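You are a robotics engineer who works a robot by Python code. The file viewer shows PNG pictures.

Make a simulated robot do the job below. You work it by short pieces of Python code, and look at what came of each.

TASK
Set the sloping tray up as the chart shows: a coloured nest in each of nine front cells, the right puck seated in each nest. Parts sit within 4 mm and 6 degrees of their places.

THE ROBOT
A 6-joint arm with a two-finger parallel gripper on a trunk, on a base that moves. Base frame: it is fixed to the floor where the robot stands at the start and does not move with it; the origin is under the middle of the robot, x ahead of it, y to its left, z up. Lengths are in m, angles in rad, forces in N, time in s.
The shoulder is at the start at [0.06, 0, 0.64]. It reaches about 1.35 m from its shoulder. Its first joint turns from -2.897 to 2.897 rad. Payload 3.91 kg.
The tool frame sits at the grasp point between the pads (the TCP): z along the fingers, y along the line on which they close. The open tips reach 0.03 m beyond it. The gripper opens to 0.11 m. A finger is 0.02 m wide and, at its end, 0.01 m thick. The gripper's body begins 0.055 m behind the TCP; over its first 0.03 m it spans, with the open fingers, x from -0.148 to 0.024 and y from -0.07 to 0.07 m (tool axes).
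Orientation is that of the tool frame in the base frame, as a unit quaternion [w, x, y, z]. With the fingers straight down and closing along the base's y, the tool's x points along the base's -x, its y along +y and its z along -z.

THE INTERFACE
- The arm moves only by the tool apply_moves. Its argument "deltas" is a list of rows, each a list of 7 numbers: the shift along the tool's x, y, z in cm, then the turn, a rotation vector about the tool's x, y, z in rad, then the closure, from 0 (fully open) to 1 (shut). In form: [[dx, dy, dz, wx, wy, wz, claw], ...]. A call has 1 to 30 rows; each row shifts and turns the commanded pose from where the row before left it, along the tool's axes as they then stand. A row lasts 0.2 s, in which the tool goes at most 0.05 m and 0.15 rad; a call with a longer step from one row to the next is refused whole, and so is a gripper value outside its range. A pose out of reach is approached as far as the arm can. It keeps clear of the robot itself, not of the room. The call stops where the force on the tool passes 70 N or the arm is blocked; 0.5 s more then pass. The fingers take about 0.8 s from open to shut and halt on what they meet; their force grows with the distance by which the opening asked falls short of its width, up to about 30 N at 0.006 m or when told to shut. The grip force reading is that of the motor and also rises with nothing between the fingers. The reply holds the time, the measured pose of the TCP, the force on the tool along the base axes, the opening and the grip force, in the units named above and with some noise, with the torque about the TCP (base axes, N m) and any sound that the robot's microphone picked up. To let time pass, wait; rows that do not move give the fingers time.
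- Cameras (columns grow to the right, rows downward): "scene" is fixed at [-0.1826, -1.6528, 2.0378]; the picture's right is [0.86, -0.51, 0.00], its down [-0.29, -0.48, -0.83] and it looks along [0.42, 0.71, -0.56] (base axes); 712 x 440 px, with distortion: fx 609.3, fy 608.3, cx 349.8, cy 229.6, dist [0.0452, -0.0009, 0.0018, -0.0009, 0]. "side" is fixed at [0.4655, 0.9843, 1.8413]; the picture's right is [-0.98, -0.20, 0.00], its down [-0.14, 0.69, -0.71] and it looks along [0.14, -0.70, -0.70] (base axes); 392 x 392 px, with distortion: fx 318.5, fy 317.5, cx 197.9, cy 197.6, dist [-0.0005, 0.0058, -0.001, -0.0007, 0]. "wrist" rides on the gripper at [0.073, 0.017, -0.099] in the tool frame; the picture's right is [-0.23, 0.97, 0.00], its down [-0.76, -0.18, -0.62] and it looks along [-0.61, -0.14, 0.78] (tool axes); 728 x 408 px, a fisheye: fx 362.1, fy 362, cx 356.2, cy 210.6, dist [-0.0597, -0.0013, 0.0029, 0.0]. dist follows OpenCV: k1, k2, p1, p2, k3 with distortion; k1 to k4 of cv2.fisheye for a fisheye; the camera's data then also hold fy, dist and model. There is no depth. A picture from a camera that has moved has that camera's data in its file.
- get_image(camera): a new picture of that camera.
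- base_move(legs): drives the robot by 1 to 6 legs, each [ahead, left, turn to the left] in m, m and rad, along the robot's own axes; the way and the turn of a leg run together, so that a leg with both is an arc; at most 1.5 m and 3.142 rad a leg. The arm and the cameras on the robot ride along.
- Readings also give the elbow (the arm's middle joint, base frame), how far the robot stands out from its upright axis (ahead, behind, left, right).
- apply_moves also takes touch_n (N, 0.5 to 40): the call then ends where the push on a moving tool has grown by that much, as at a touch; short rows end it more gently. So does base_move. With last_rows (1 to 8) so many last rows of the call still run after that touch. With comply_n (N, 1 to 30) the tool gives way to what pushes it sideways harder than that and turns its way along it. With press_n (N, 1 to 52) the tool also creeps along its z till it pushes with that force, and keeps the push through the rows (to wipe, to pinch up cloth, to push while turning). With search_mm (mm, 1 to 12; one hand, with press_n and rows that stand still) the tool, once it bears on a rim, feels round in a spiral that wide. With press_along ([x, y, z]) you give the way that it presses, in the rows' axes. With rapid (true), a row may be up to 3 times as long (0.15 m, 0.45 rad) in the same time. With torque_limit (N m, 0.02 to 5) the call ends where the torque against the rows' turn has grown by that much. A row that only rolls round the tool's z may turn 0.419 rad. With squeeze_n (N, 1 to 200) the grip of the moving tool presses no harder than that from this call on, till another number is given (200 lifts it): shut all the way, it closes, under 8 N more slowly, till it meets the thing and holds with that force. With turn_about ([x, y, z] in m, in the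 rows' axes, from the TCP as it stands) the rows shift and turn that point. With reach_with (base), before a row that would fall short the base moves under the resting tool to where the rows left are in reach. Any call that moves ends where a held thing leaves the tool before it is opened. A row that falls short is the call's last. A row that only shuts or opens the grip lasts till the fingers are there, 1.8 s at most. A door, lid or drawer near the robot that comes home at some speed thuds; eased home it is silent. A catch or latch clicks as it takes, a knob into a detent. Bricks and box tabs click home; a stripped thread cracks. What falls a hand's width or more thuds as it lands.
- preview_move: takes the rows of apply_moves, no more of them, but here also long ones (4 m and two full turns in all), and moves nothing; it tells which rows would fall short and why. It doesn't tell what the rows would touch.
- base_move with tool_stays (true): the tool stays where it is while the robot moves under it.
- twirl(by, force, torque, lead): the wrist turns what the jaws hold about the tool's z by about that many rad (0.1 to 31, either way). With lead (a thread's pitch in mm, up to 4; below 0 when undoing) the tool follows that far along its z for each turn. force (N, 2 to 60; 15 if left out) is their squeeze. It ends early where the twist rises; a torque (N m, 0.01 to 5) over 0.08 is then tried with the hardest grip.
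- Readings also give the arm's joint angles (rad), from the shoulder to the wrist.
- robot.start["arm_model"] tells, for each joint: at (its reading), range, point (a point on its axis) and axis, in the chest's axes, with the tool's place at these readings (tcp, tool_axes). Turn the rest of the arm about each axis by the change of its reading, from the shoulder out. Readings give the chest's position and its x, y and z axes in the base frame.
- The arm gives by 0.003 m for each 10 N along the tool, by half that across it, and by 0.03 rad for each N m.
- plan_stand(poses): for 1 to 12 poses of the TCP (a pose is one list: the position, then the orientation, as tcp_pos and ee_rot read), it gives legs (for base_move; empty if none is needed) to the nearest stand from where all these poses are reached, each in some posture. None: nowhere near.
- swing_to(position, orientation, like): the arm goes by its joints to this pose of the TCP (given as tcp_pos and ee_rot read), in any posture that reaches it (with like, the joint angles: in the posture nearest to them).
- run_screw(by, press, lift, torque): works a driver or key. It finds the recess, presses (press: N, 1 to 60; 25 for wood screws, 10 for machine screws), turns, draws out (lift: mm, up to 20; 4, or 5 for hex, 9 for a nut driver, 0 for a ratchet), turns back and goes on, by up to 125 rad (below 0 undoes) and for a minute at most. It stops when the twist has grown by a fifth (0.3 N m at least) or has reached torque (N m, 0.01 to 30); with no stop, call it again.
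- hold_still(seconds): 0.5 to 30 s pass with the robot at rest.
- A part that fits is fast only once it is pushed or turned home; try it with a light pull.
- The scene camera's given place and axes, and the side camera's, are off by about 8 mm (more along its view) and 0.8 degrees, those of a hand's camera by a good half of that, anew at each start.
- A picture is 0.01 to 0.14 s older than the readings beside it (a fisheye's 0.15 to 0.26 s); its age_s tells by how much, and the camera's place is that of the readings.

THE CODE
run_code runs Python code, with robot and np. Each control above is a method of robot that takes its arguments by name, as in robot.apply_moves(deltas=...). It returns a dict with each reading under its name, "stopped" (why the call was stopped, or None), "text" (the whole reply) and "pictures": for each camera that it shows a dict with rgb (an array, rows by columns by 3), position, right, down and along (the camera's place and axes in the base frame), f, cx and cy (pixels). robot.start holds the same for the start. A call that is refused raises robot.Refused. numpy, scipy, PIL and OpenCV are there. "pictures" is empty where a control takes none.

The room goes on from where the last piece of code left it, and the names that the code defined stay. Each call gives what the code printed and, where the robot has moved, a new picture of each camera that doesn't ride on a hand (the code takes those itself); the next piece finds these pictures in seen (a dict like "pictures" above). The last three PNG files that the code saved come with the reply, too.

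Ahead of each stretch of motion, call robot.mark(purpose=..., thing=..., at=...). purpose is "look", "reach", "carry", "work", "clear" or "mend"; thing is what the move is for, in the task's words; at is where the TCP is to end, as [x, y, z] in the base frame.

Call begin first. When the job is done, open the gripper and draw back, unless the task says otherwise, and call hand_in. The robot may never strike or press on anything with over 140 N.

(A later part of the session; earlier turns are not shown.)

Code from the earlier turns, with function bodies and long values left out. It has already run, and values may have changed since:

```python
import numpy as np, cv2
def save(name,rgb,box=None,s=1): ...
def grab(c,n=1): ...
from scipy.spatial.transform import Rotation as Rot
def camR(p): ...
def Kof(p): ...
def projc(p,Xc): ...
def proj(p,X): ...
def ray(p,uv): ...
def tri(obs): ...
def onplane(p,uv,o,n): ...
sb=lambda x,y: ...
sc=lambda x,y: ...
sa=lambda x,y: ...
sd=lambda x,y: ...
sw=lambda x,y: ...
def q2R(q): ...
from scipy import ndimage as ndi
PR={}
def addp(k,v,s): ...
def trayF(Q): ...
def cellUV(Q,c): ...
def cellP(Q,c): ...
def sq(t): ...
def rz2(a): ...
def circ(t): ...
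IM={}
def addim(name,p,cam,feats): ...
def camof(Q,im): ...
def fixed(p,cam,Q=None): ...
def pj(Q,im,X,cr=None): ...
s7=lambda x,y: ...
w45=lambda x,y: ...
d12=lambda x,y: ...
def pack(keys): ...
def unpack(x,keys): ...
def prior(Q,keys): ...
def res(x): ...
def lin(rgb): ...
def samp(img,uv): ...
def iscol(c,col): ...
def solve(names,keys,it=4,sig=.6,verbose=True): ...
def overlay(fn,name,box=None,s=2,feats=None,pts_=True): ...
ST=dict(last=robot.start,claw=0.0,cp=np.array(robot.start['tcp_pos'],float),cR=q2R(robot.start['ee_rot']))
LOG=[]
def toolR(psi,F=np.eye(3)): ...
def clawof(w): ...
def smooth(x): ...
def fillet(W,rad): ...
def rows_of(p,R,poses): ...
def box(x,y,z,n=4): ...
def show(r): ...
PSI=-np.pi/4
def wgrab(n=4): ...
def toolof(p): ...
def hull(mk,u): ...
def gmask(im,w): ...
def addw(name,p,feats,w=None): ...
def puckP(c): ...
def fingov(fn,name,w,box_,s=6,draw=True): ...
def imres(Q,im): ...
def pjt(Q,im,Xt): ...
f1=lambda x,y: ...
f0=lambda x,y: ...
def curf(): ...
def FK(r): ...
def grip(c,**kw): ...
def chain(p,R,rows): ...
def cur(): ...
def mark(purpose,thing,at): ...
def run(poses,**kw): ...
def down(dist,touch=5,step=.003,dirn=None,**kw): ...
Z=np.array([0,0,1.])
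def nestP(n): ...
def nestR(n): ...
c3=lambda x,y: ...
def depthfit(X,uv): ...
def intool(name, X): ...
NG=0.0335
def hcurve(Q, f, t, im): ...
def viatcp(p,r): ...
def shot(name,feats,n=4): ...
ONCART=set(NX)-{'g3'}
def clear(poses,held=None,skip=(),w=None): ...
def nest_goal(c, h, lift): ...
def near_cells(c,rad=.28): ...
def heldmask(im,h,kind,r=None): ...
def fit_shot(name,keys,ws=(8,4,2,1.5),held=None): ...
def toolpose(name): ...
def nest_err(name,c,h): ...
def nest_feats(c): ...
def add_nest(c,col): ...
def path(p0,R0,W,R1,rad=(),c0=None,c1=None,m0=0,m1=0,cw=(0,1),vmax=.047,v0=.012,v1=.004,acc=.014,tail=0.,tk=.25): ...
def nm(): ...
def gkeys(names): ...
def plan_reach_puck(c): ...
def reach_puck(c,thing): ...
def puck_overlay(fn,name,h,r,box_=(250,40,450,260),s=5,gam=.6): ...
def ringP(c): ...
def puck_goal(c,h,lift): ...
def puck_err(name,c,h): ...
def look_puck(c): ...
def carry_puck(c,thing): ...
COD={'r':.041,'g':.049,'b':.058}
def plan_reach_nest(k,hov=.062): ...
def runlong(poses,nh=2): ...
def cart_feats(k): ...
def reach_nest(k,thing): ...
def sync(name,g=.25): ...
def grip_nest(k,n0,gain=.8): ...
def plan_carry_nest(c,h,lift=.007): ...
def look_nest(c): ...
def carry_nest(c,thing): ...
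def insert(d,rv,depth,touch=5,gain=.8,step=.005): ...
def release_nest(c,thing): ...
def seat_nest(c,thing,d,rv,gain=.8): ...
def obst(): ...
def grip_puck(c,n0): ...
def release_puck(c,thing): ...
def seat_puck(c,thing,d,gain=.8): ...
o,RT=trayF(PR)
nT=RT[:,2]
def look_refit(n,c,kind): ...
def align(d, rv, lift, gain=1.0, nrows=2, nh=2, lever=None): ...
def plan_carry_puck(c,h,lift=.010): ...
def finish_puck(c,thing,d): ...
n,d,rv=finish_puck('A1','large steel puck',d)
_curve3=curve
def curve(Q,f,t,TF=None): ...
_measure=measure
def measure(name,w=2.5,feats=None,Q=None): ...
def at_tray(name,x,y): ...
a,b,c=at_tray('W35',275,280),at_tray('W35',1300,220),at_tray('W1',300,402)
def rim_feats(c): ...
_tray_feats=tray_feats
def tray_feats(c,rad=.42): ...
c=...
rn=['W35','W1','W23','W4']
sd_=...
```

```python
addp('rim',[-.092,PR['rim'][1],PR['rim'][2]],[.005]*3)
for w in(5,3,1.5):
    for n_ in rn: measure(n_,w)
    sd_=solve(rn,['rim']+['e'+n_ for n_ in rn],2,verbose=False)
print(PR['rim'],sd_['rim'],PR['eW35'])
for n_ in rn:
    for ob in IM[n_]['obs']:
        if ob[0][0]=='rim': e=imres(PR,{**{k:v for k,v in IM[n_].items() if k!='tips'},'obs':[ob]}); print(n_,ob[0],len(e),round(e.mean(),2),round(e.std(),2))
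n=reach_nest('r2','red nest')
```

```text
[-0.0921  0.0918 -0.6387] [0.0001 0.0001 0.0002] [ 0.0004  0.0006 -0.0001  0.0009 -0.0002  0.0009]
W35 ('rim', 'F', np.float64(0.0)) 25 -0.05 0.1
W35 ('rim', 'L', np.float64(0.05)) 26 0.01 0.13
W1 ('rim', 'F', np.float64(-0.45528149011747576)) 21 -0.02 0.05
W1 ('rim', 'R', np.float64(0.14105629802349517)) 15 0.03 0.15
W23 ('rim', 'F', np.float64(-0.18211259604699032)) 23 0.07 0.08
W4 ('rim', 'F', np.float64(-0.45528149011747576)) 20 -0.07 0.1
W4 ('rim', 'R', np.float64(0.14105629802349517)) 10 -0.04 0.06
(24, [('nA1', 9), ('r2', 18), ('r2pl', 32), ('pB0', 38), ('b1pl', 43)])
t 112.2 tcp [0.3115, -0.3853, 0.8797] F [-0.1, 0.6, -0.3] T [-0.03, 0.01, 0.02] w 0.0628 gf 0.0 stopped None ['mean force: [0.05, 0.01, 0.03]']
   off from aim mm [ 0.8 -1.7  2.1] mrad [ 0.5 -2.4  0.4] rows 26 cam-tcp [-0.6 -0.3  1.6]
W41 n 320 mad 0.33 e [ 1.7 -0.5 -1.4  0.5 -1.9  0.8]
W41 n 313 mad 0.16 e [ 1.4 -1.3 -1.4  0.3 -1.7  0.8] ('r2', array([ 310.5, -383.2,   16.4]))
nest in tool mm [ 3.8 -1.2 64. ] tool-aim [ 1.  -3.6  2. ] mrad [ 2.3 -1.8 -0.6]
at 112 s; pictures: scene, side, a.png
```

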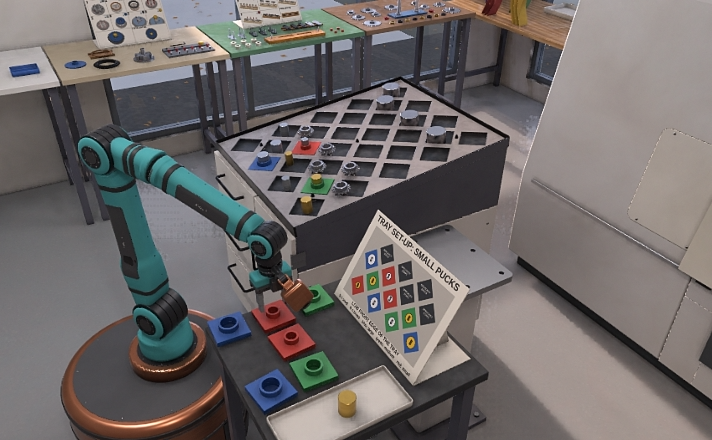

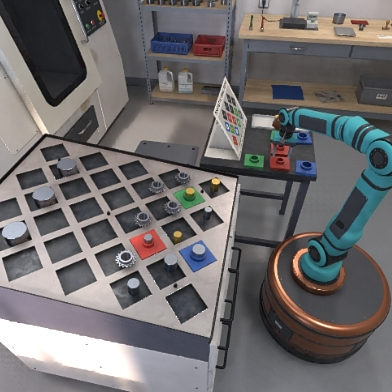

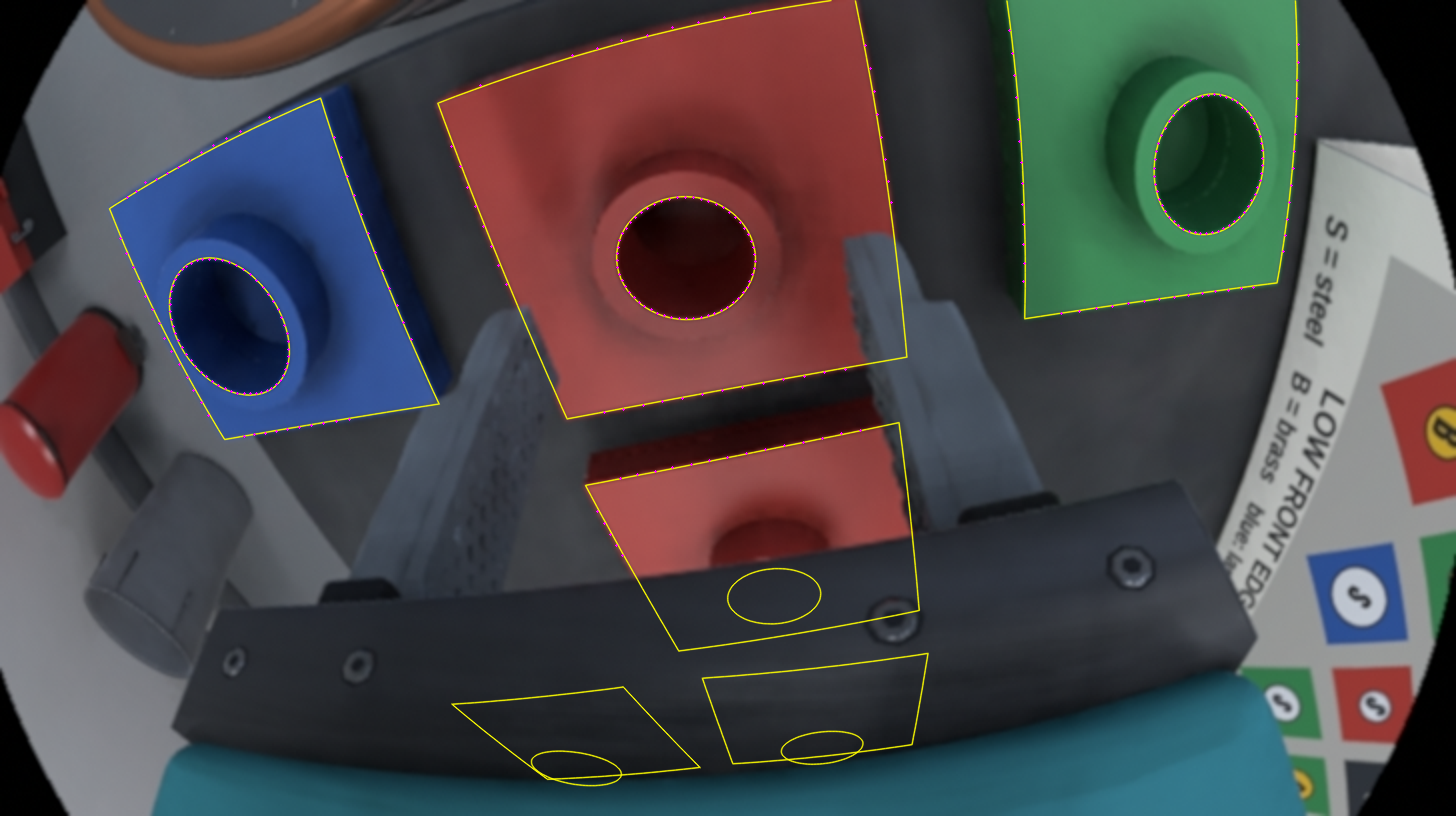

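```python
def grip_nest(k,n0,gain=.75):
    p,R=toolpose(n0); err=p-ST['cp']; ST['cp']=ST['cp']+err*[gain,gain,.6]
    e=Rot.from_matrix(R@ST['cR'].T).as_rotvec(); ST['cR']=Rot.from_rotvec(.25*e).as_matrix()@ST['cR']
    tgt=nestP(k)+Z*(NG+.0005)
    poses=path(ST['cp'],ST['cR'],[tgt+Z*.012,tgt],nestR(k),rad=[(.012,.008)],m1=.008,vmax=.014,v0=.008,v1=.004,acc=.008)
    r=run(poses+[poses[-1],(poses[-1][0],poses[-1][1],1.0)]); assert abs(r['gripper_width']-COD[k[0]])<.003
    ONCART.discard(k); h='h'+k; addp(h,[0,0,.0335,0,0,0],[.004,.0003,.004,.003,.01,.03])
    n=nm(); shot(n,cart_feats(k)+[('hplate',h,k[0]),('hring',h,k[0])]); 
    fit_shot(n,[h],ws=(7,7,4,2,1.5),held=(h,'nest')); sync(n); ST['held']=(h,k[0]); overlay('c.png',n,None,1); return n
def plan_carry_nest(c,h,lift=.014):
    p0,R0=ST['cp'],ST['cR']; tgt,R1=nest_goal(c,h,lift); top=tgt+nT*(.088-lift)
    mid=np.array([min(max(p0[0]+.2,.42),.45),-.22,1.03])
    return path(p0,R0,[p0+Z*.11,mid,top,tgt],R1,rad=[(.06,.12),(.2,.2),(.07,.045)],m0=.14,m1=.08,v1=.004,acc=.013,tail=.016,tk=.4,vmax=.0485)
def finish_nest(c,thing,d,rv):
    align(d,rv*[0,0,1]*(abs(rv[2])>.004),.0035,gain=.7); n,d,rv=look_nest(c)
    if np.abs(d[:2]).max()>.0012 or abs(rv[2])>.012: print('STILL OFF'); return n,d,rv
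    return seat_nest(c,thing,d,rv*0,.6)
n=grip_nest('r2',n)
n,d,rv=carry_nest('A0','red nest')
```

```text
t 113.6 tcp [0.3121, -0.3824, 0.8493] F [-0.1, 0.9, 0.3] T [-0.04, -0.11, 0.01] w 0.0412 gf 29.7 stopped None ['mean force: [-0.09, 0.38, 0.29]']
   off from aim mm [ 1.6  0.8 -0.3] mrad [ 1.6 -1.3  0.8] rows 5 cam-tcp [ 0.3 -0.8  0.3]
W42 n 289 mad 0.14 e [ 1.3 -1.4 -1.3 -0.6 -0.5  0.6] ('hr2', array([-0.6, -0.1, 33.5,  0.4, -1.1, -1.8]))
   sync mrad [ 2.8 -1.3 -0.6]
(28, [('screw', 9), ('r3pl', 13), ('b1pl', 22), ('g2pl', 23), ('rim', 24)])
t 120.4 tcp [0.5957, 0.5187, 0.9634] F [-0.2, 0.3, -3.4] T [0.03, 0.0, 0.01] w 0.0412 gf 30.4 stopped None ['mean force: [-0.03, -0.1, -2.38]']
   off from aim mm [ 0.3  3.  -2.5] mrad [-7.3  1.9  1.7] rows 30 cam-tcp [ 0.7 -1.9  0.7]
W43 n 206 mad 0.16 e [ 1.2  0.6 -1.2  0.1  1.2  0.2] ('hr2', array([-0.8, -0.2, 33.8,  0.3, -0.7, -2.6]))
nest underside vs cell (tool axes) mm [  3.    1.6 -11. ] mrad [ 5.1 -2.  -2. ]
at 120 s; pictures: scene, side, c.png, a.png
```

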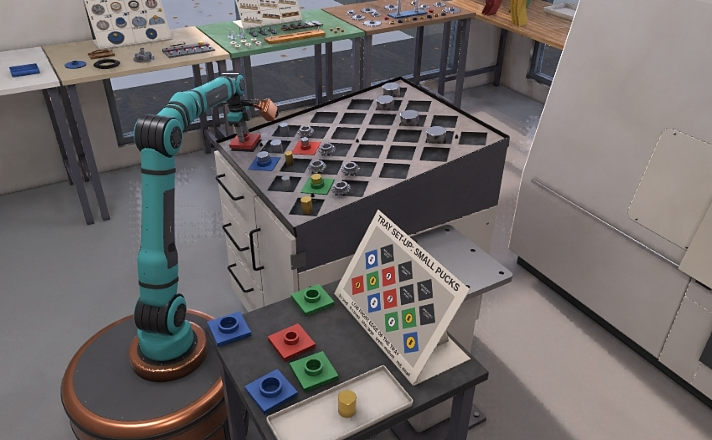

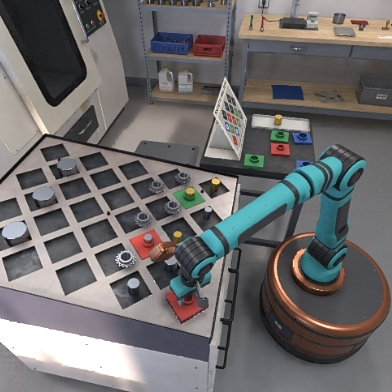

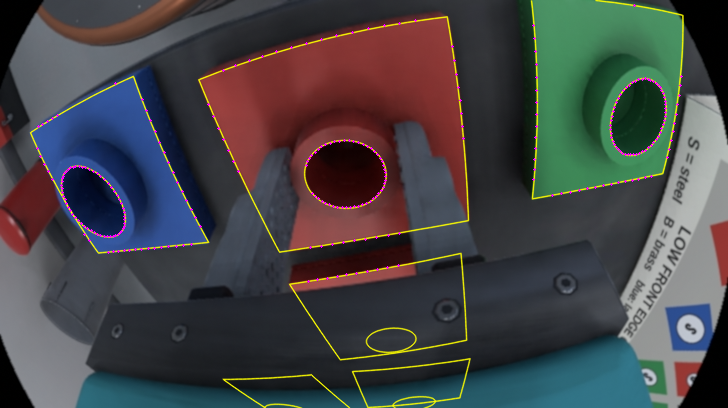

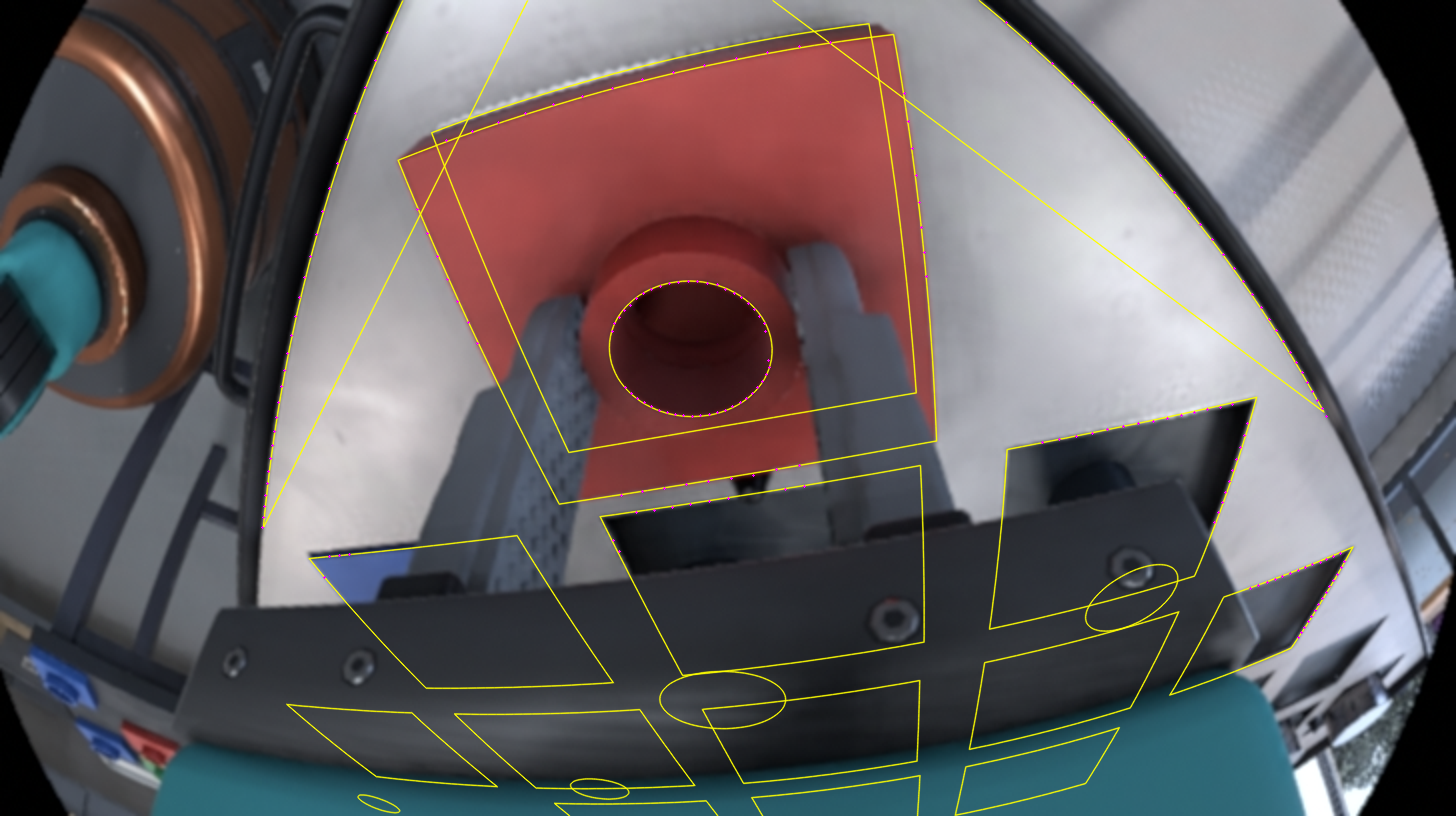

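```python
n,d,rv=finish_nest('A0','red nest',d,rv)
```

```text
t 121.3 tcp [0.5962, 0.5136, 0.9572] F [0.3, -0.2, -1.6] T [-0.02, 0.0, 0.0] w 0.0412 gf 30.4 stopped None ['mean force: [0.07, -0.14, -2.5]']
   off from aim mm [-0.8  0.2 -1.3] mrad [-8.   2.4  0.5] rows 4 cam-tcp [1.3 0.3 1. ]
W44 n 225 mad 0.18 e [ 1.9  0.9 -0.2  0.9  1.   0.7] ('hr2', array([-0.8, -0.2, 33.9,  0.3, -1. , -2.1]))
nest underside vs cell (tool axes) mm [-0.8 -0.5 -4.9] mrad [ 5.2 -1.7 -1. ]
t 122.8 tcp [0.5965, 0.5141, 0.952] F [0.9, 0.7, -2.5] T [0.05, -0.01, 0.1] w 0.0412 gf 29.7 stopped stopped in row 5: the force on the tool changed by as much as was asked; the commanded pose now lies on the row's line, as far along as the tool got []
   off from aim mm [-1.   0.1 -1.3] mrad [-5.7  0.   0.9] rows 6 cam-tcp [ 0.7 -0.6  0.2]
W45 n 212 mad 0.15 e [ 1.   3.2 -0.6  1.4  0.8 -0.6] ('hr2', array([-0.8, -0.2, 33.8,  1.2,  1.8, -2. ]))
nest underside vs cell (tool axes) mm [-0.6 -0.9  1.2] mrad [ 5.8  2.5 -1.6]
NOT HOME
at 123 s; pictures: scene, side, a.png
```

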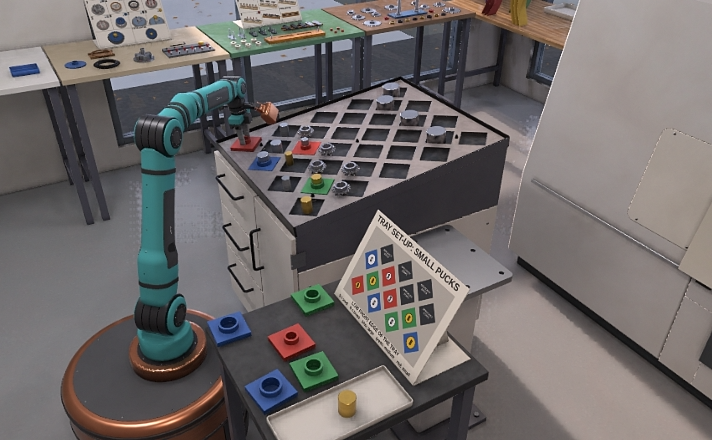

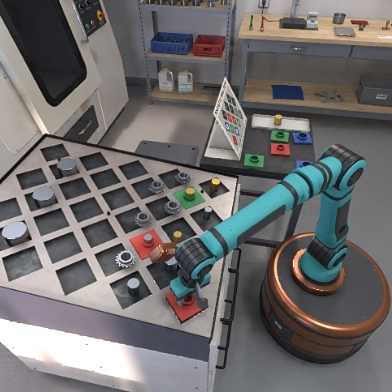

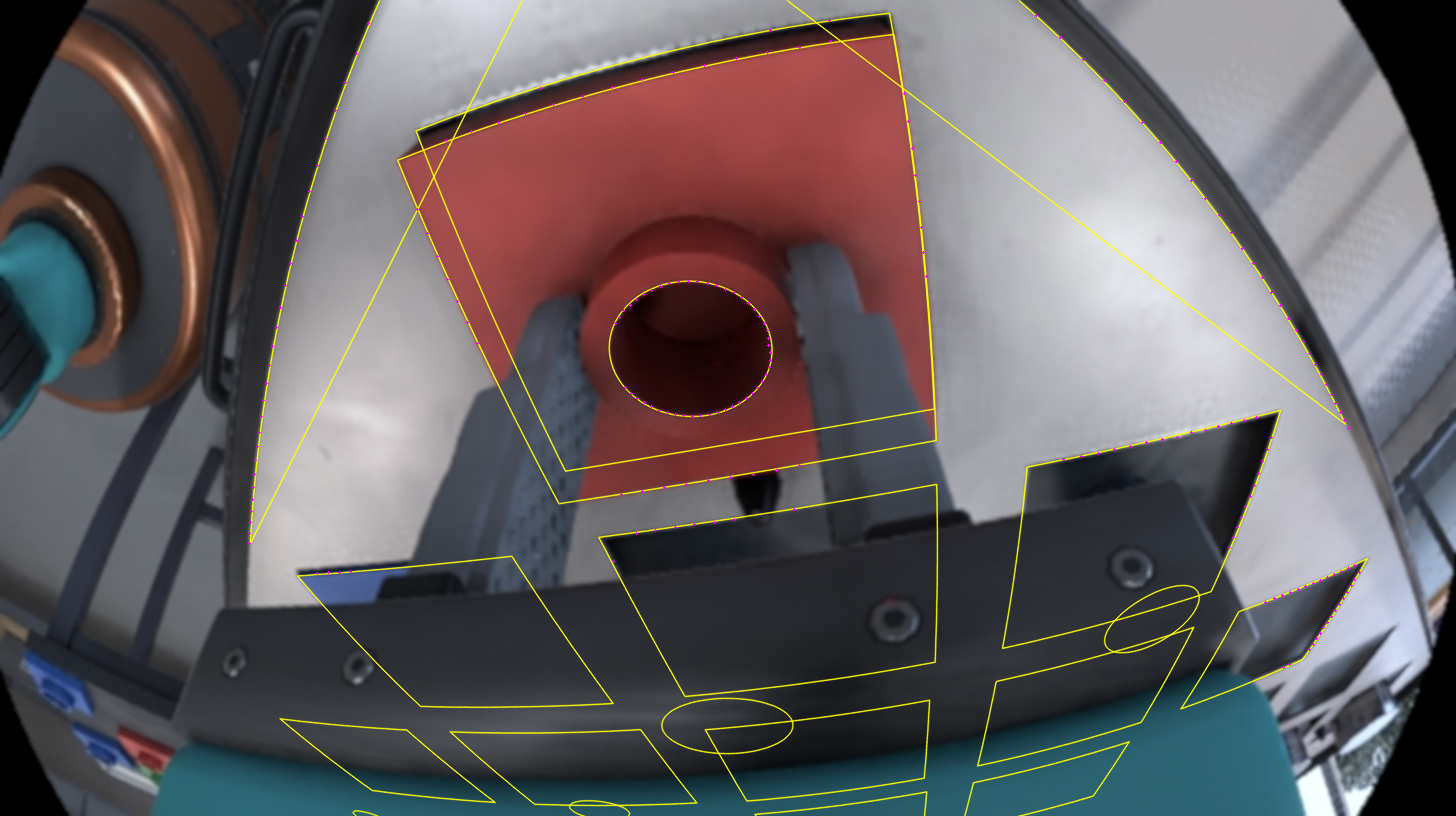

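```python
mark('mend','red nest',cellP(PR,'A0')+nT*.036)
align(d,rv*[.6,0,0],0.0002,gain=1.0,nrows=1); n,d,rv=look_nest('A0')
if np.abs(d[:2]).max()<.0006:
    n,d,rv=seat_nest('A0','red nest',d,rv*0,.8)
```

```text
t 123.6 tcp [0.5952, 0.5142, 0.955] F [-0.5, 0.9, -2.1] T [-0.01, 0.0, -0.03] w 0.0412 gf 30.0 stopped None ['mean force: [0.16, 0.13, -2.23]']
   off from aim mm [-2.2 -0.7  0.3] mrad [-2.6  0.7  0.6] rows 3 cam-tcp [ 1.6 -0.3  2. ]
W46 n 210 mad 0.16 e [-1.1  3.9 -1.   1.6  0.3  0. ] ('hr2', array([-0.8, -0.2, 33.8,  1.9,  2.1, -1.9]))
nest underside vs cell (tool axes) mm [-0.1 -1.6 -1.7] mrad [ 4.5  2.6 -0.9]
at 124 s; pictures: scene, side, a.png
```

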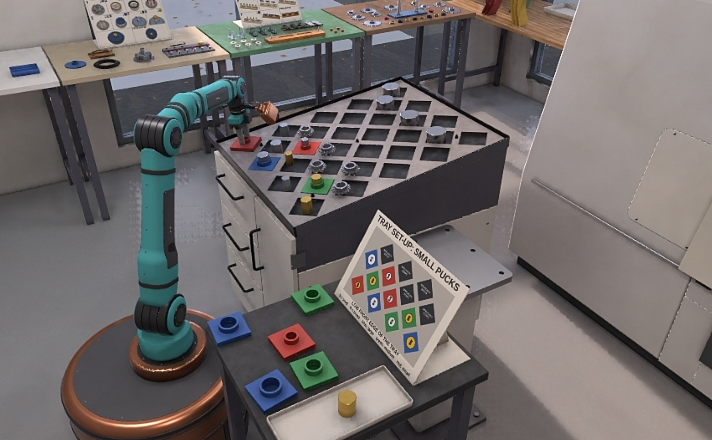

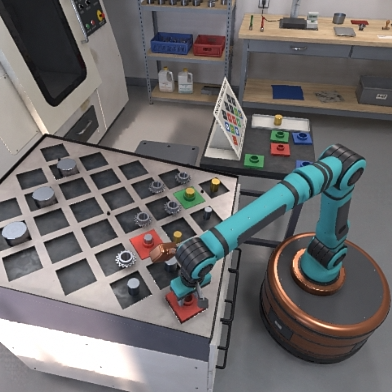

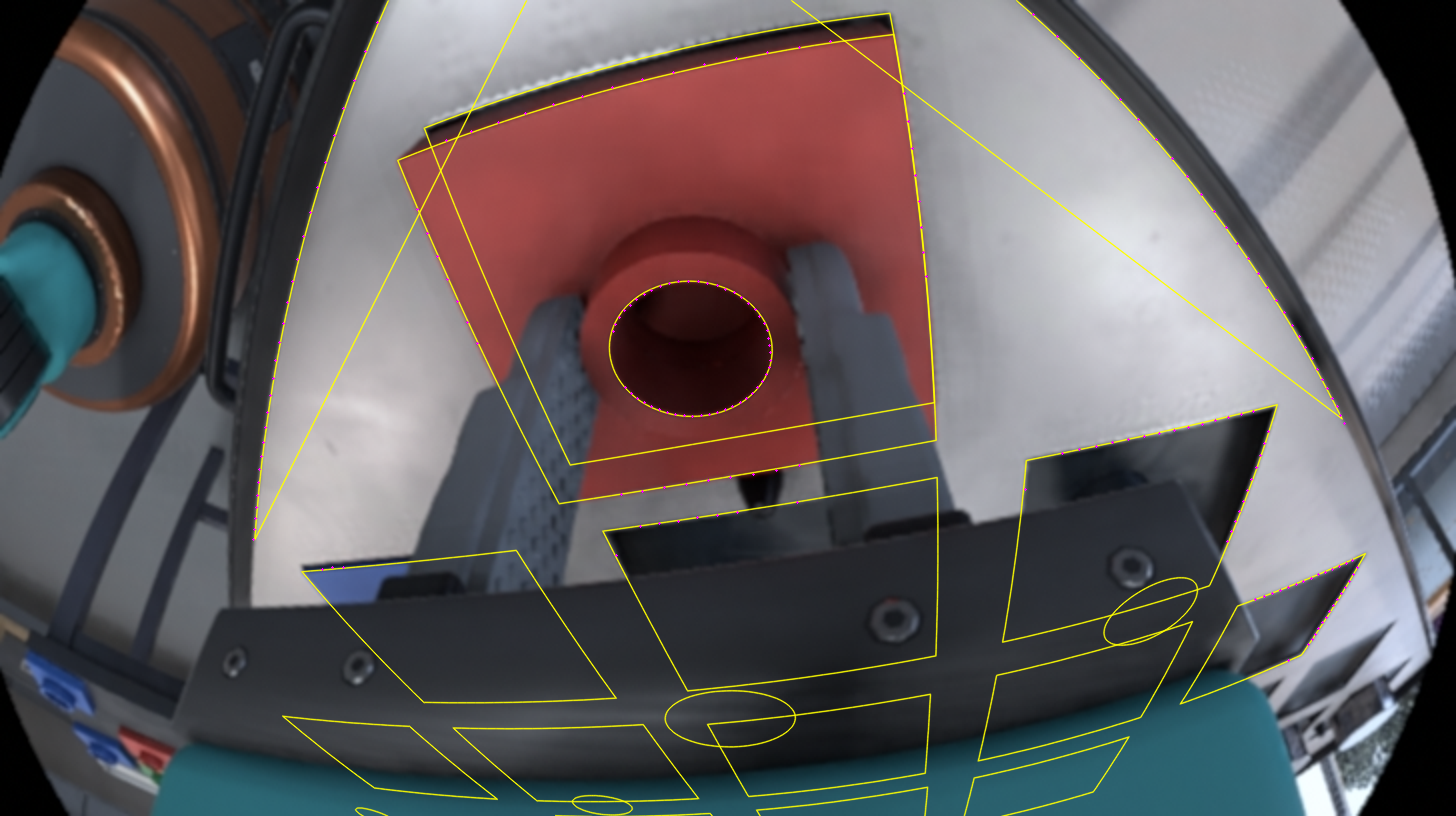

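```python
align(d*[0,.5,1],rv*0,0.0,gain=1.0,nrows=1); n,d,rv=look_nest('A0')
if np.abs(d[:2]).max()<.00065:
    n,d,rv=seat_nest('A0','red nest',d,rv*0,.8)
```

```text
t 124.2 tcp [0.5956, 0.514, 0.9528] F [2.1, 0.1, -0.3] T [-0.08, -0.05, 0.03] w 0.0412 gf 29.7 stopped None ['mean force: [0.72, 0.85, -1.12]']
   off from aim mm [-2.6 -1.5 -0.3] mrad [-2.7  0.1  0.6] rows 3 cam-tcp [ 0.3 -0.2  0.3]
W47 n 207 mad 0.16 e [ 1.5  1.9 -1.5  0.7  1.1  0.2] ('hr2', array([-0.8, -0.2, 33.8,  2.3,  2. , -1.7]))
nest underside vs cell (tool axes) mm [ 0.2 -1.2 -0.5] mrad [ 0.2  2.1 -0.8]
at 124 s; pictures: scene, side, a.png
```

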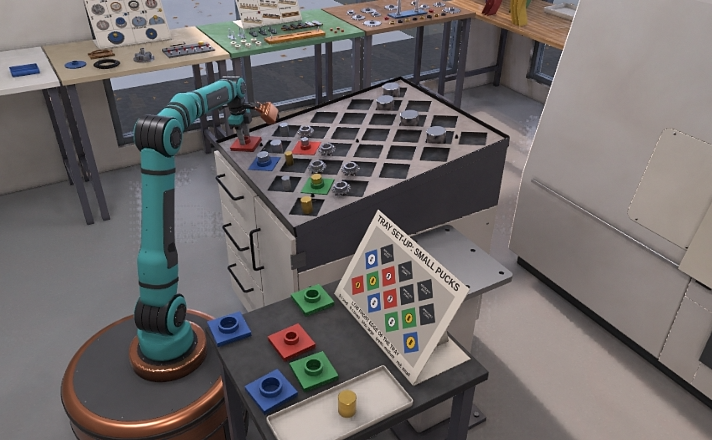

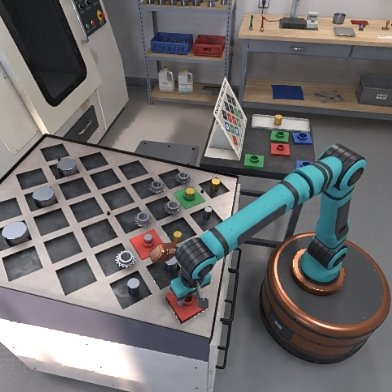

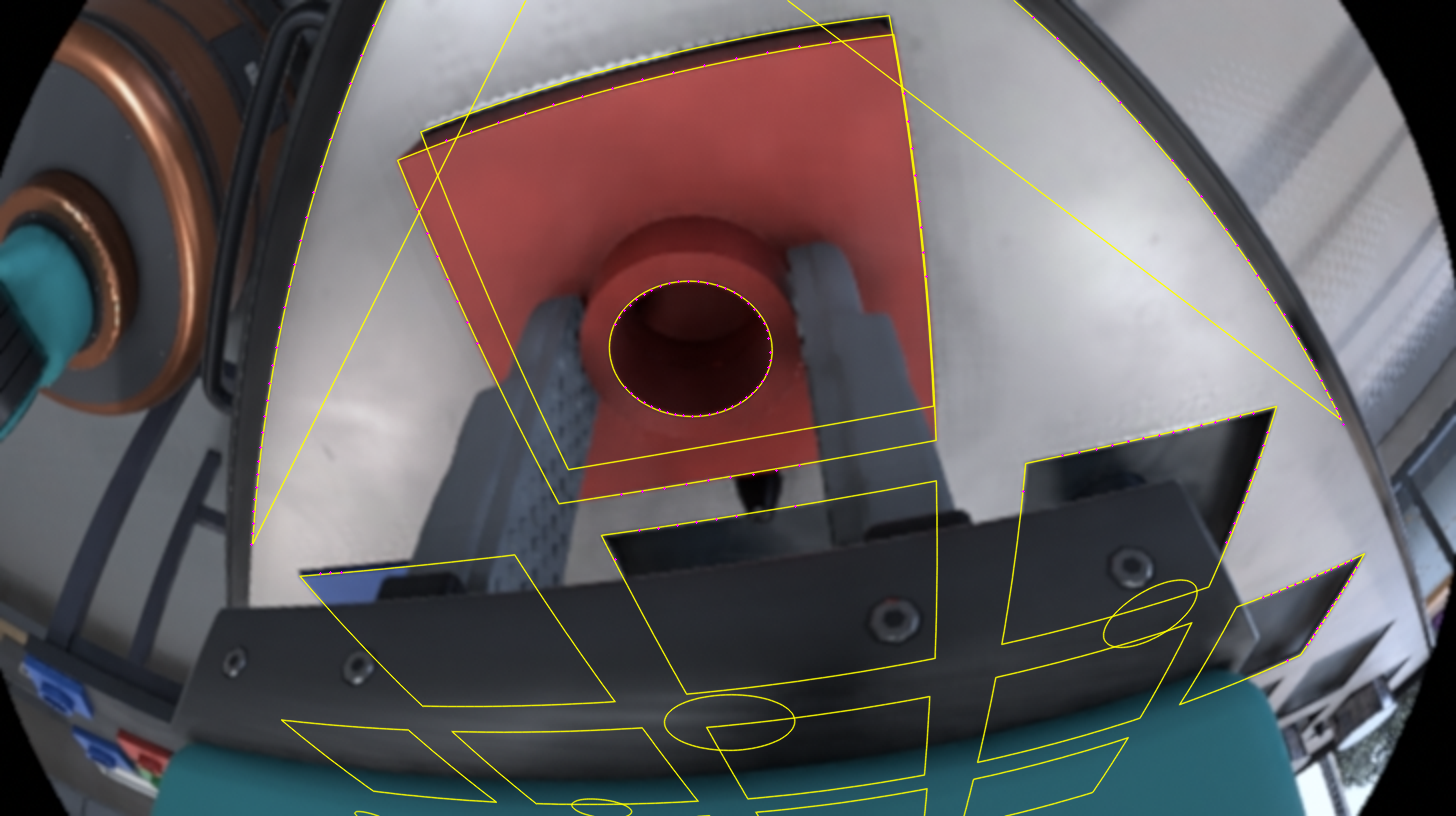

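```python
for rows,kw,r in LOG[-6:]:
    print(r['time'],r['tcp_pos'],r['joint angles'],r['robot x, y, heading'],r['chest position'],r['chest axes'][2],np.round((FK(r)[0]-r['tcp_pos'])*1000,1))
for k in ['W43','W44','W45','W46','W47']:
    p,R=toolpose(k); print(k,p,np.round(Rot.from_matrix(toolR(PSI,RT).T@R).as_rotvec()*1000,1))
for rows,kw,r in LOG[-4:]: print(np.round(np.array(rows),4))
```

```text
113.6 [0.3121, -0.3824, 0.8493] [0.993, -0.187, 0.0, 2.166, 0.003, 1.161, 0.559] [0.0004, -0.0011, 0.001] [0.0617, 0.0003, 0.6402] [0.0015, -0.0009, 1.0] [-1.2  2.7  3.2]
120.4 [0.5957, 0.5187, 0.9634] [-0.796, 0.222, 0.0, 1.501, -0.093, 1.335, 1.599] [0.0004, -0.0011, 0.001] [0.0622, 0.0014, 0.6403] [0.0033, 0.0023, 1.0] [-1.9  2.2  1.2]
121.3 [0.5962, 0.5136, 0.9572] [-0.791, 0.22, 0.0, 1.517, -0.093, 1.321, 1.597] [0.0004, -0.0011, 0.001] [0.0622, 0.0014, 0.6403] [0.0033, 0.0023, 1.0] [-1.1  3.5  0.1]
122.8 [0.5965, 0.5141, 0.952] [-0.791, 0.22, 0.0, 1.525, -0.093, 1.311, 1.595] [0.0004, -0.0011, 0.001] [0.0622, 0.0014, 0.6403] [0.0033, 0.0024, 1.0] [-1.4  3.   0.9]
123.6 [0.5952, 0.5142, 0.955] [-0.791, 0.216, 0.0, 1.527, -0.091, 1.307, 1.597] [0.0004, -0.0011, 0.001] [0.0622, 0.0014, 0.6403] [0.0033, 0.0023, 1.0] [-1.1  2.5 -0.2]
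124.2 [0.5956, 0.514, 0.9528] [-0.791, 0.218, 0.0, 1.527, -0.093, 1.307, 1.597] [0.0004, -0.0011, 0.001] [0.0622, 0.0014, 0.6403] [0.0033, 0.0023, 1.0] [-0.7  2.9  0.5]
W43 [0.5948 0.5195 0.9631] [ 4.8 -1.4  0.5]
W44 [0.5967 0.5153 0.9572] [ 4.9 -0.7  1.1]
W45 [0.5972 0.515  0.951 ] [4.6 0.7 0.4]
W46 [0.5959 0.5148 0.9539] [2.7 0.5 1. ]
W47 [0.5959 0.5152 0.9526] [-2.1  0.1  0.9]
[[-0.1052 -0.0577  0.3761 -0.     -0.     -0.      1.    ]
 [-0.1052 -0.0577  0.3761  0.      0.      0.      1.    ]
 [ 0.      0.      0.      0.      0.      0.      1.    ]
 [ 0.      0.      0.      0.      0.      0.      1.    ]]
[[ 0.0464  0.0296  0.0001 -0.     -0.     -0.      1.    ]
 [-0.0002 -0.0001  0.2     0.      0.      0.      1.    ]
 [-0.0006 -0.0002  0.4983  0.      0.      0.      1.    ]
 [-0.0006 -0.0002  0.4983  0.      0.      0.      1.    ]
 [-0.0006 -0.0002  0.4983  0.      0.      0.      1.    ]
 [-0.0006 -0.0002  0.4983  0.      0.      0.      1.    ]]
[[ 0.0596  0.074  -0.1426 -0.0035  0.     -0.      1.    ]
 [ 0.      0.      0.      0.      0.      0.      1.    ]
 [ 0.      0.      0.      0.      0.      0.      1.    ]]
[[-0.0001  0.0811  0.173  -0.     -0.     -0.      1.    ]
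 [ 0.      0.      0.      0.      0.      0.      1.    ]
 [ 0.      0.      0.      0.      0.      0.      1.    ]]
at 124 s; pictures: none, as the robot has not moved
```

```python
B=toolR(PSI,RT); p0=ST['cp']; R0=ST['cR']
seq=[(0,.0007,.0001),(0,.0014,.0003),(0,.0018,.0006),(0,.0018,.0012),(0,.0018,.003),(0,.0018,.007),(0,.0018,.012),(0,.0018,.017)]
r=run([(p0+B@np.array(s),R0,1.0) for s in seq],touch_n=5)
n,d,rv=look_nest('A0')
if d[2]>.0118: n=release_nest('A0','red nest')
```

```text
t 126.0 tcp [0.5971, 0.5162, 0.9523] F [-1.4, -1.4, -2.6] T [-0.12, 0.11, 0.02] w 0.0412 gf 30.0 stopped stopped in row 6: the force on the tool changed by as much as was asked; the commanded pose now lies on the row's line, as far along as the tool got []
   off from aim mm [-2.5 -0.6 -0.3] mrad [-10.8   8.2   0.7] rows 8 cam-tcp [0.3 0.5 1.8]
W48 n 207 mad 0.17 e [ 2.7  0.5 -0.8  0.3  0.8  0.3] ('hr2', array([-0.8, -0.2, 33.8,  2.2,  2. , -1.7]))
nest underside vs cell (tool axes) mm [0.9 0.9 0.8] mrad [11.1  3.4 -1.2]
at 126 s; pictures: scene, side, a.png
```

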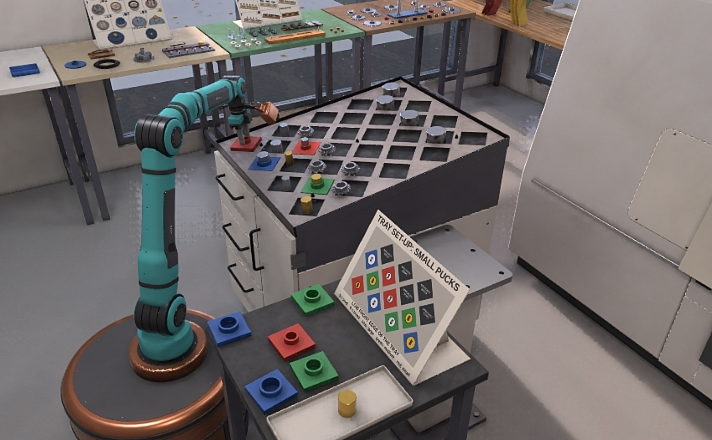

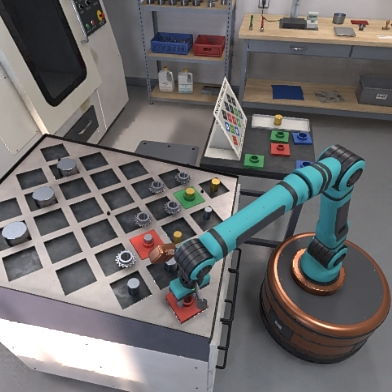

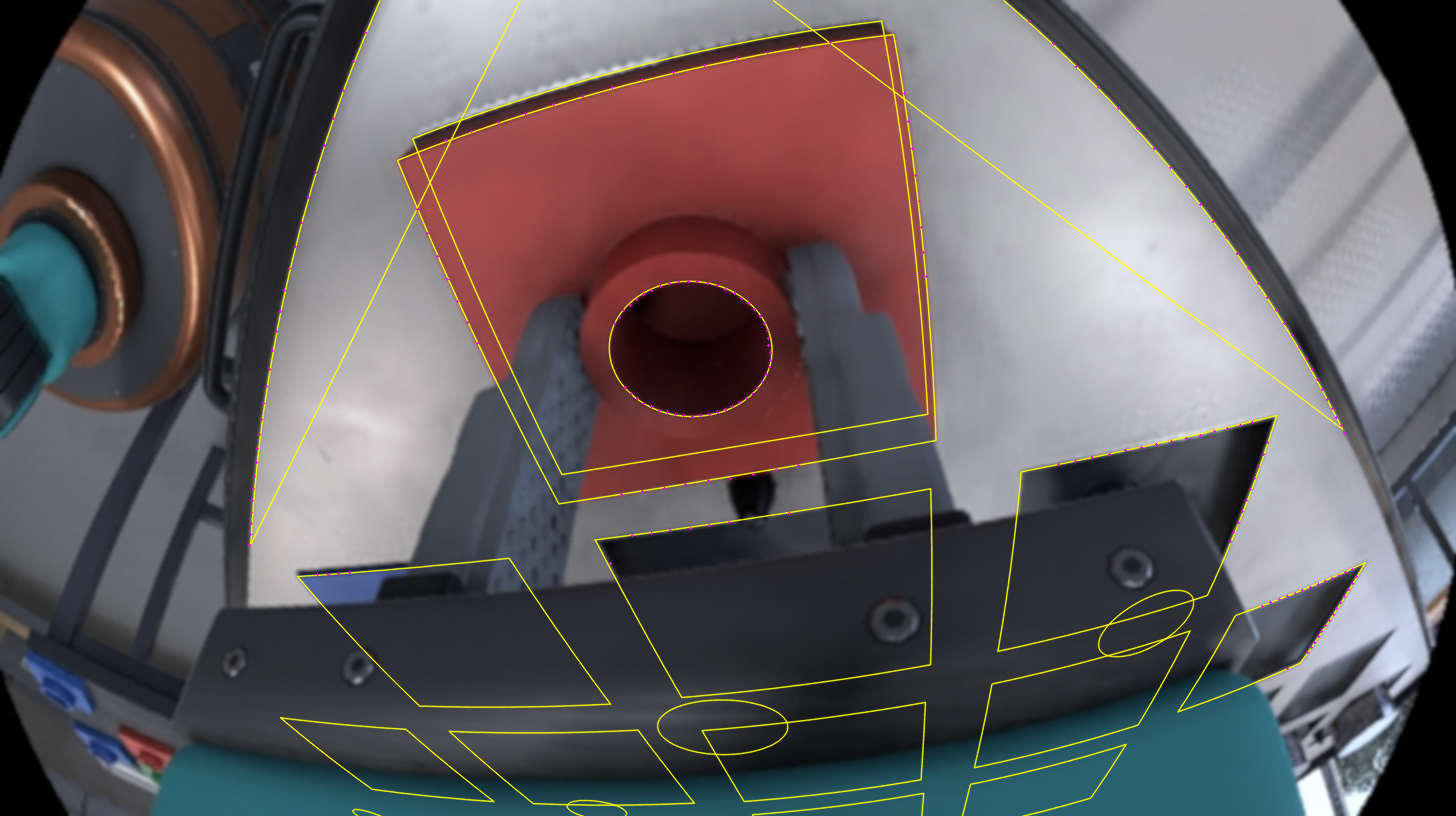

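```python
p0=ST['cp']; R0=ST['cR']
seq=[(-.0002,-.0002,.0015),(-.0005,-.0006,.004),(-.0006,-.0007,.008),(-.0006,-.0007,.012),(-.0006,-.0007,.0165)]
r=run([(p0+B@np.array(s),R0,1.0) for s in seq],touch_n=7)
n,d,rv=look_nest('A0')
if d[2]>.0118: n=release_nest('A0','red nest')
```

```text
t 127.9 tcp [0.5986, 0.5149, 0.94] F [-2.6, -0.3, -0.6] T [0.02, 0.03, -0.03] w 0.0412 gf 30.1 stopped stopped in row 5: the force on the tool changed by as much as was asked; the commanded pose now lies on the row's line, as far along as the tool got []
   off from aim mm [-2.4 -0.9 -0.3] mrad [-2.   2.3  0. ] rows 5 cam-tcp [-0.1  1.3  1.4]
W49 n 195 mad 0.15 e [ 0.8  0.5 -1.2  0.6  0.7  0.6] ('hr2', array([-0.7, -0.2, 33.8,  1.8,  2.2, -1.7]))
nest underside vs cell (tool axes) mm [-0.6  0.8 12.5] mrad [ 0.6  3.6 -1.1]
t 128.5 tcp [0.6012, 0.5158, 0.94] F [-0.2, -0.1, 0.1] T [-0.01, 0.02, 0.0] w 0.0583 gf 0.2 stopped None ['mean force: [-1.39, -0.63, -0.46]']
W50 n 202 mad 0.16 e [ 0.8  0.3 -1.5 -0.   0.6 -0.1] ('nA0', array([1.1, 0.1, 2.5])) ('tz', array([2.3]))
   sync mrad [-4.3  2.4  0.8]
at 129 s; pictures: scene, side, a.png
```

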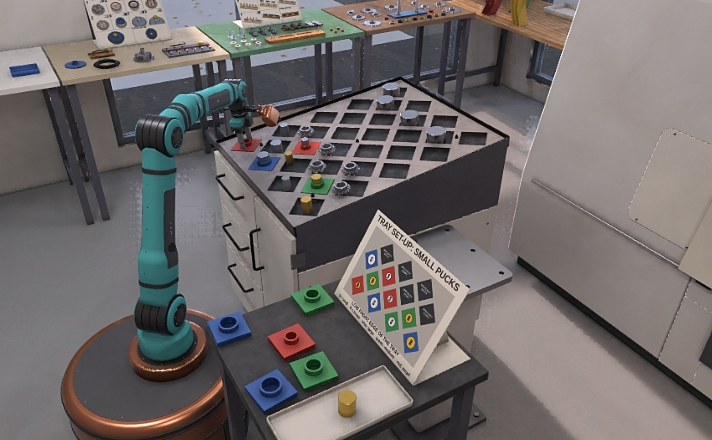

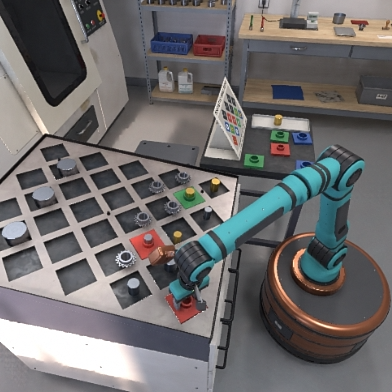

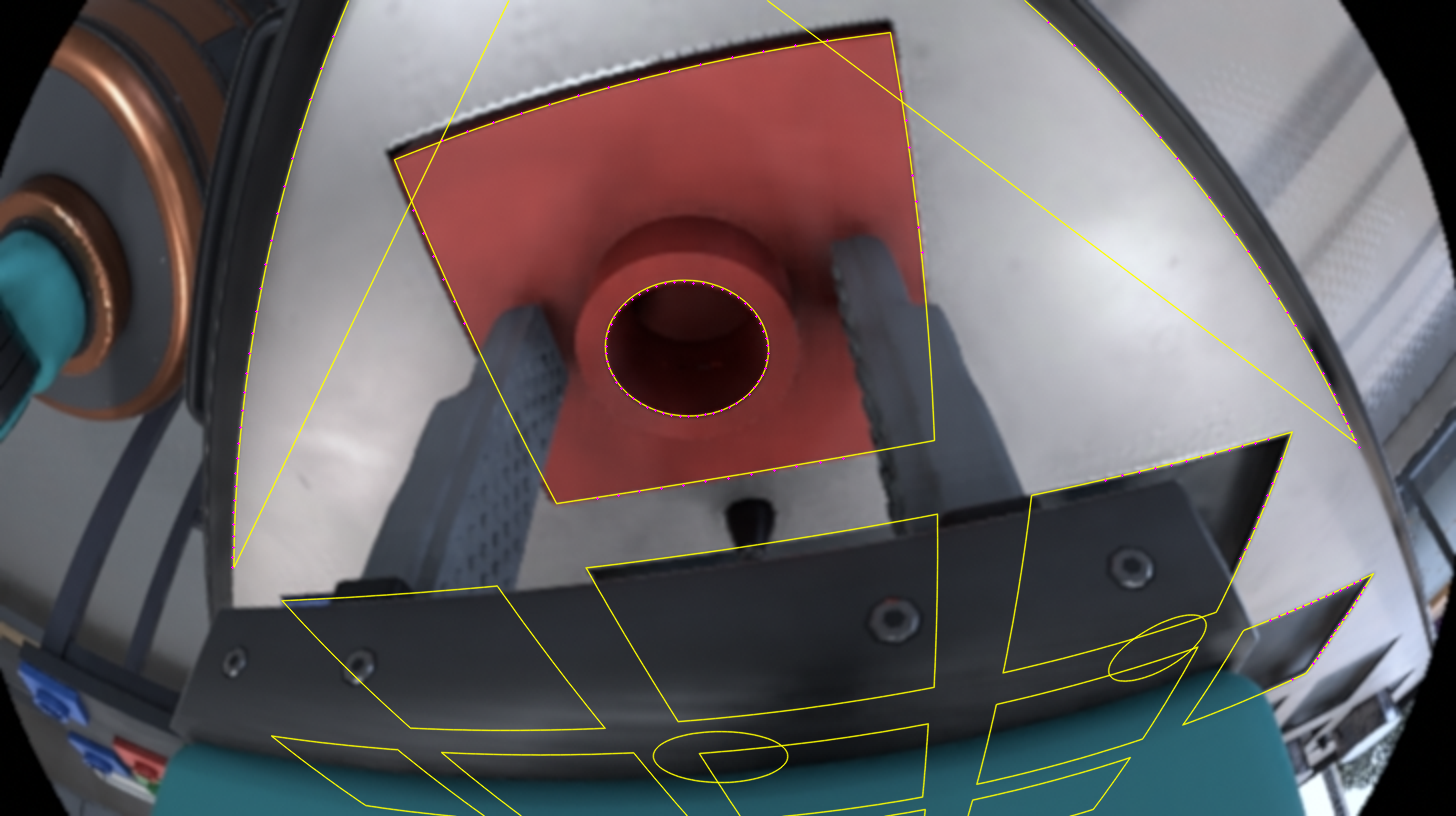

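```python
n,X=reach_puck('B1','small brass puck')
```

```text
(14, [('nA0', 6), ('pB1', 10), ('sA1', 35), ('pB0', 40), ('nC1', 48)])
t 132.1 tcp [0.6828, 0.2838, 0.9644] F [-0.8, 0.9, -0.3] T [0.0, 0.01, 0.04] w 0.0501 gf 0.0 stopped None []
   off from aim mm [-0.1 -2.5  1.9] mrad [3.1 0.7 0.7] rows 15 cam-tcp [ 2.5 -1.1  1.1]
W51 n 340 mad 0.36 e [ 0.2 -0.4  0.2  0.1  0.2  0.3]
W51 n 330 mad 0.27 e [ 0.1  1.  -0.6  0.7  0.7  0.6] ('pB1', array([-3.8, 44.5, 34.8, 13.5]))
puck top in tool mm [-0.   2.1 15.2] axis [-0.0034 -0.0014  1.    ]
at 132 s; pictures: scene, side, a.png
```

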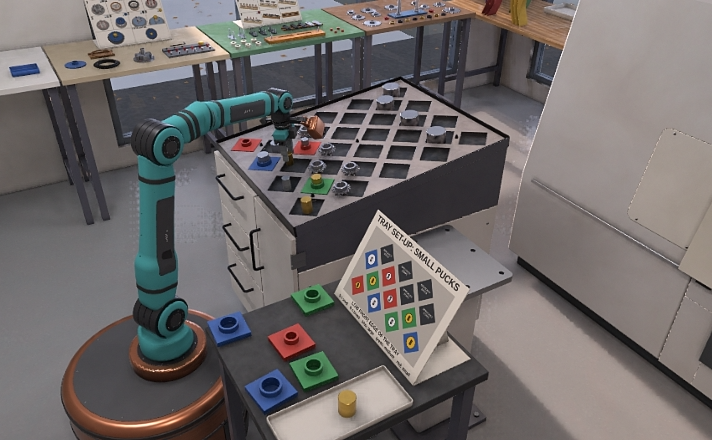

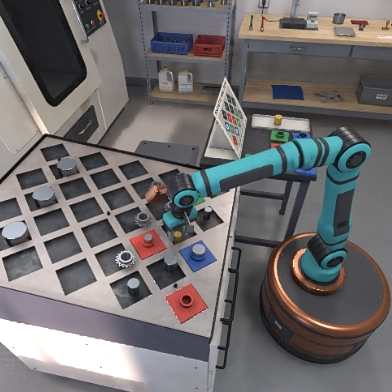

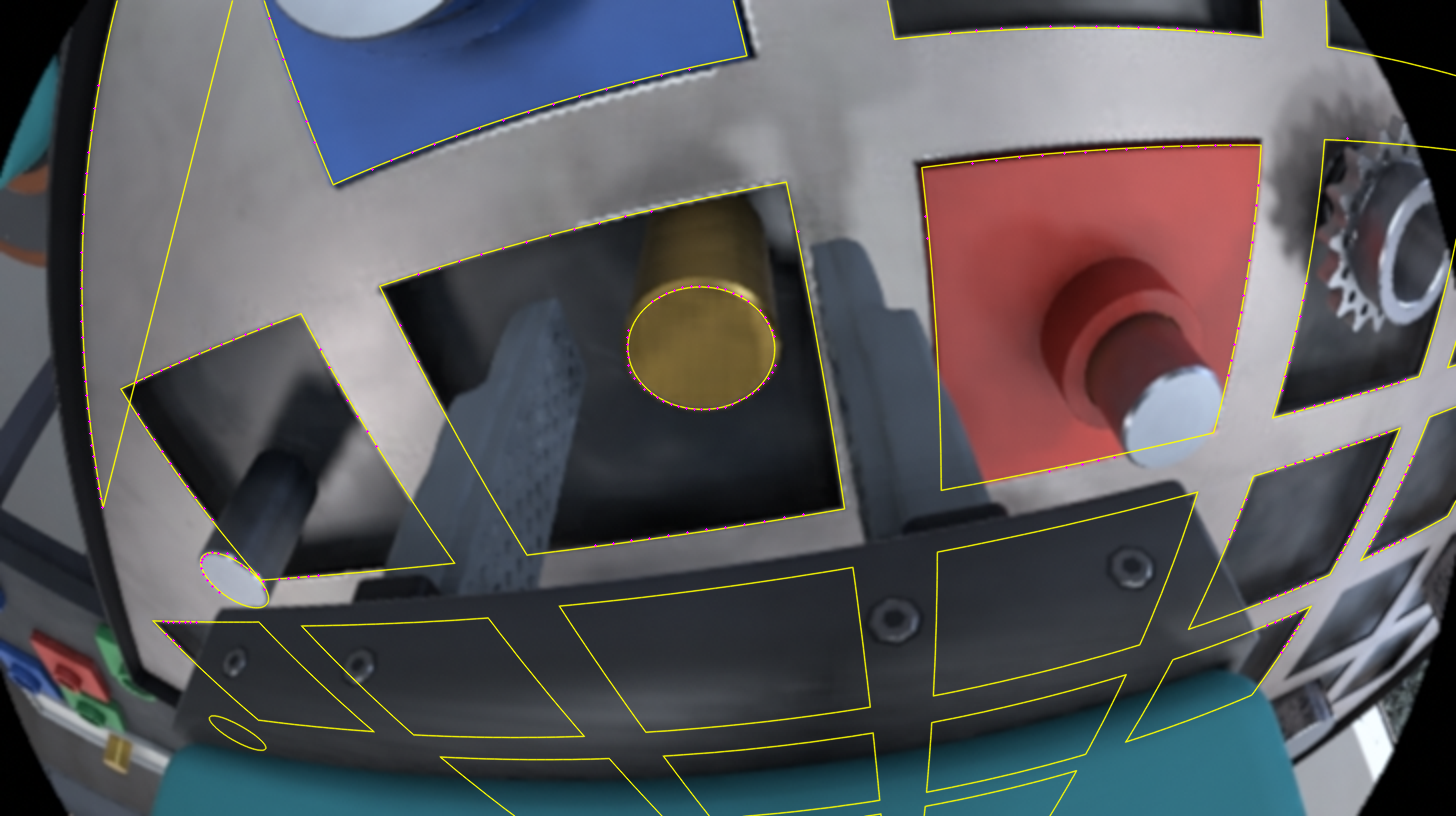

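```python
n1=grip_puck('B1',n)
n,d,rv=carry_puck('A0','small brass puck')
```

```text
t 132.6 tcp [0.6831, 0.2841, 0.9648] F [-1.7, -0.5, -0.3] T [-0.06, 0.1, -0.02] w 0.0285 gf 30.0 stopped None ['mean force: [-0.07, -0.31, -0.1]']
W52 n 327 mad 0.3 e [ 0.2 -1.1 -0.1 -0.7  0.7  0.4] ('hpB1', array([ 0.9,  0. , 14.5,  0.1, -3.7,  0. ]))
   sync mrad [-1.8 -3.6  1.5]
(15, [('pB0', 31), ('sA1', 37), ('screw', 43), ('nA1', 51), ('nC1', 60)])
t 136.2 tcp [0.5938, 0.5162, 0.9935] F [0.6, 0.3, -2.2] T [0.02, 0.0, -0.03] w 0.0284 gf 30.2 stopped None ['mean force: [-0.45, 0.17, -3.2]']
   off from aim mm [-0.1  1.5 -1.7] mrad [-5.9  0.5 -0.8] rows 17 cam-tcp [-0.8  0.2  0.6]
W53 n 213 mad 0.26 e [ 0.5  0.7 -2.1  0.6  0.6  1. ] ('hpB1', array([ 0.9,  0.1, 14.7,  0. , -3.7,  0. ]))
W53 n 212 mad 0.23 e [ 0.6  0.4 -1.6  0.5  0.5  1. ] ('hpB1', array([ 0.9,  0. , 14.7,  0. , -3.6,  0. ])) ('nA0', array([0.9, 0. , 1.2]))
puck foot vs bore (tool axes) mm [ 0.6  1.4 -8.8] mrad [ 4.8 -3.3 -0. ]
at 136 s; pictures: scene, side, c.png, b.png
```

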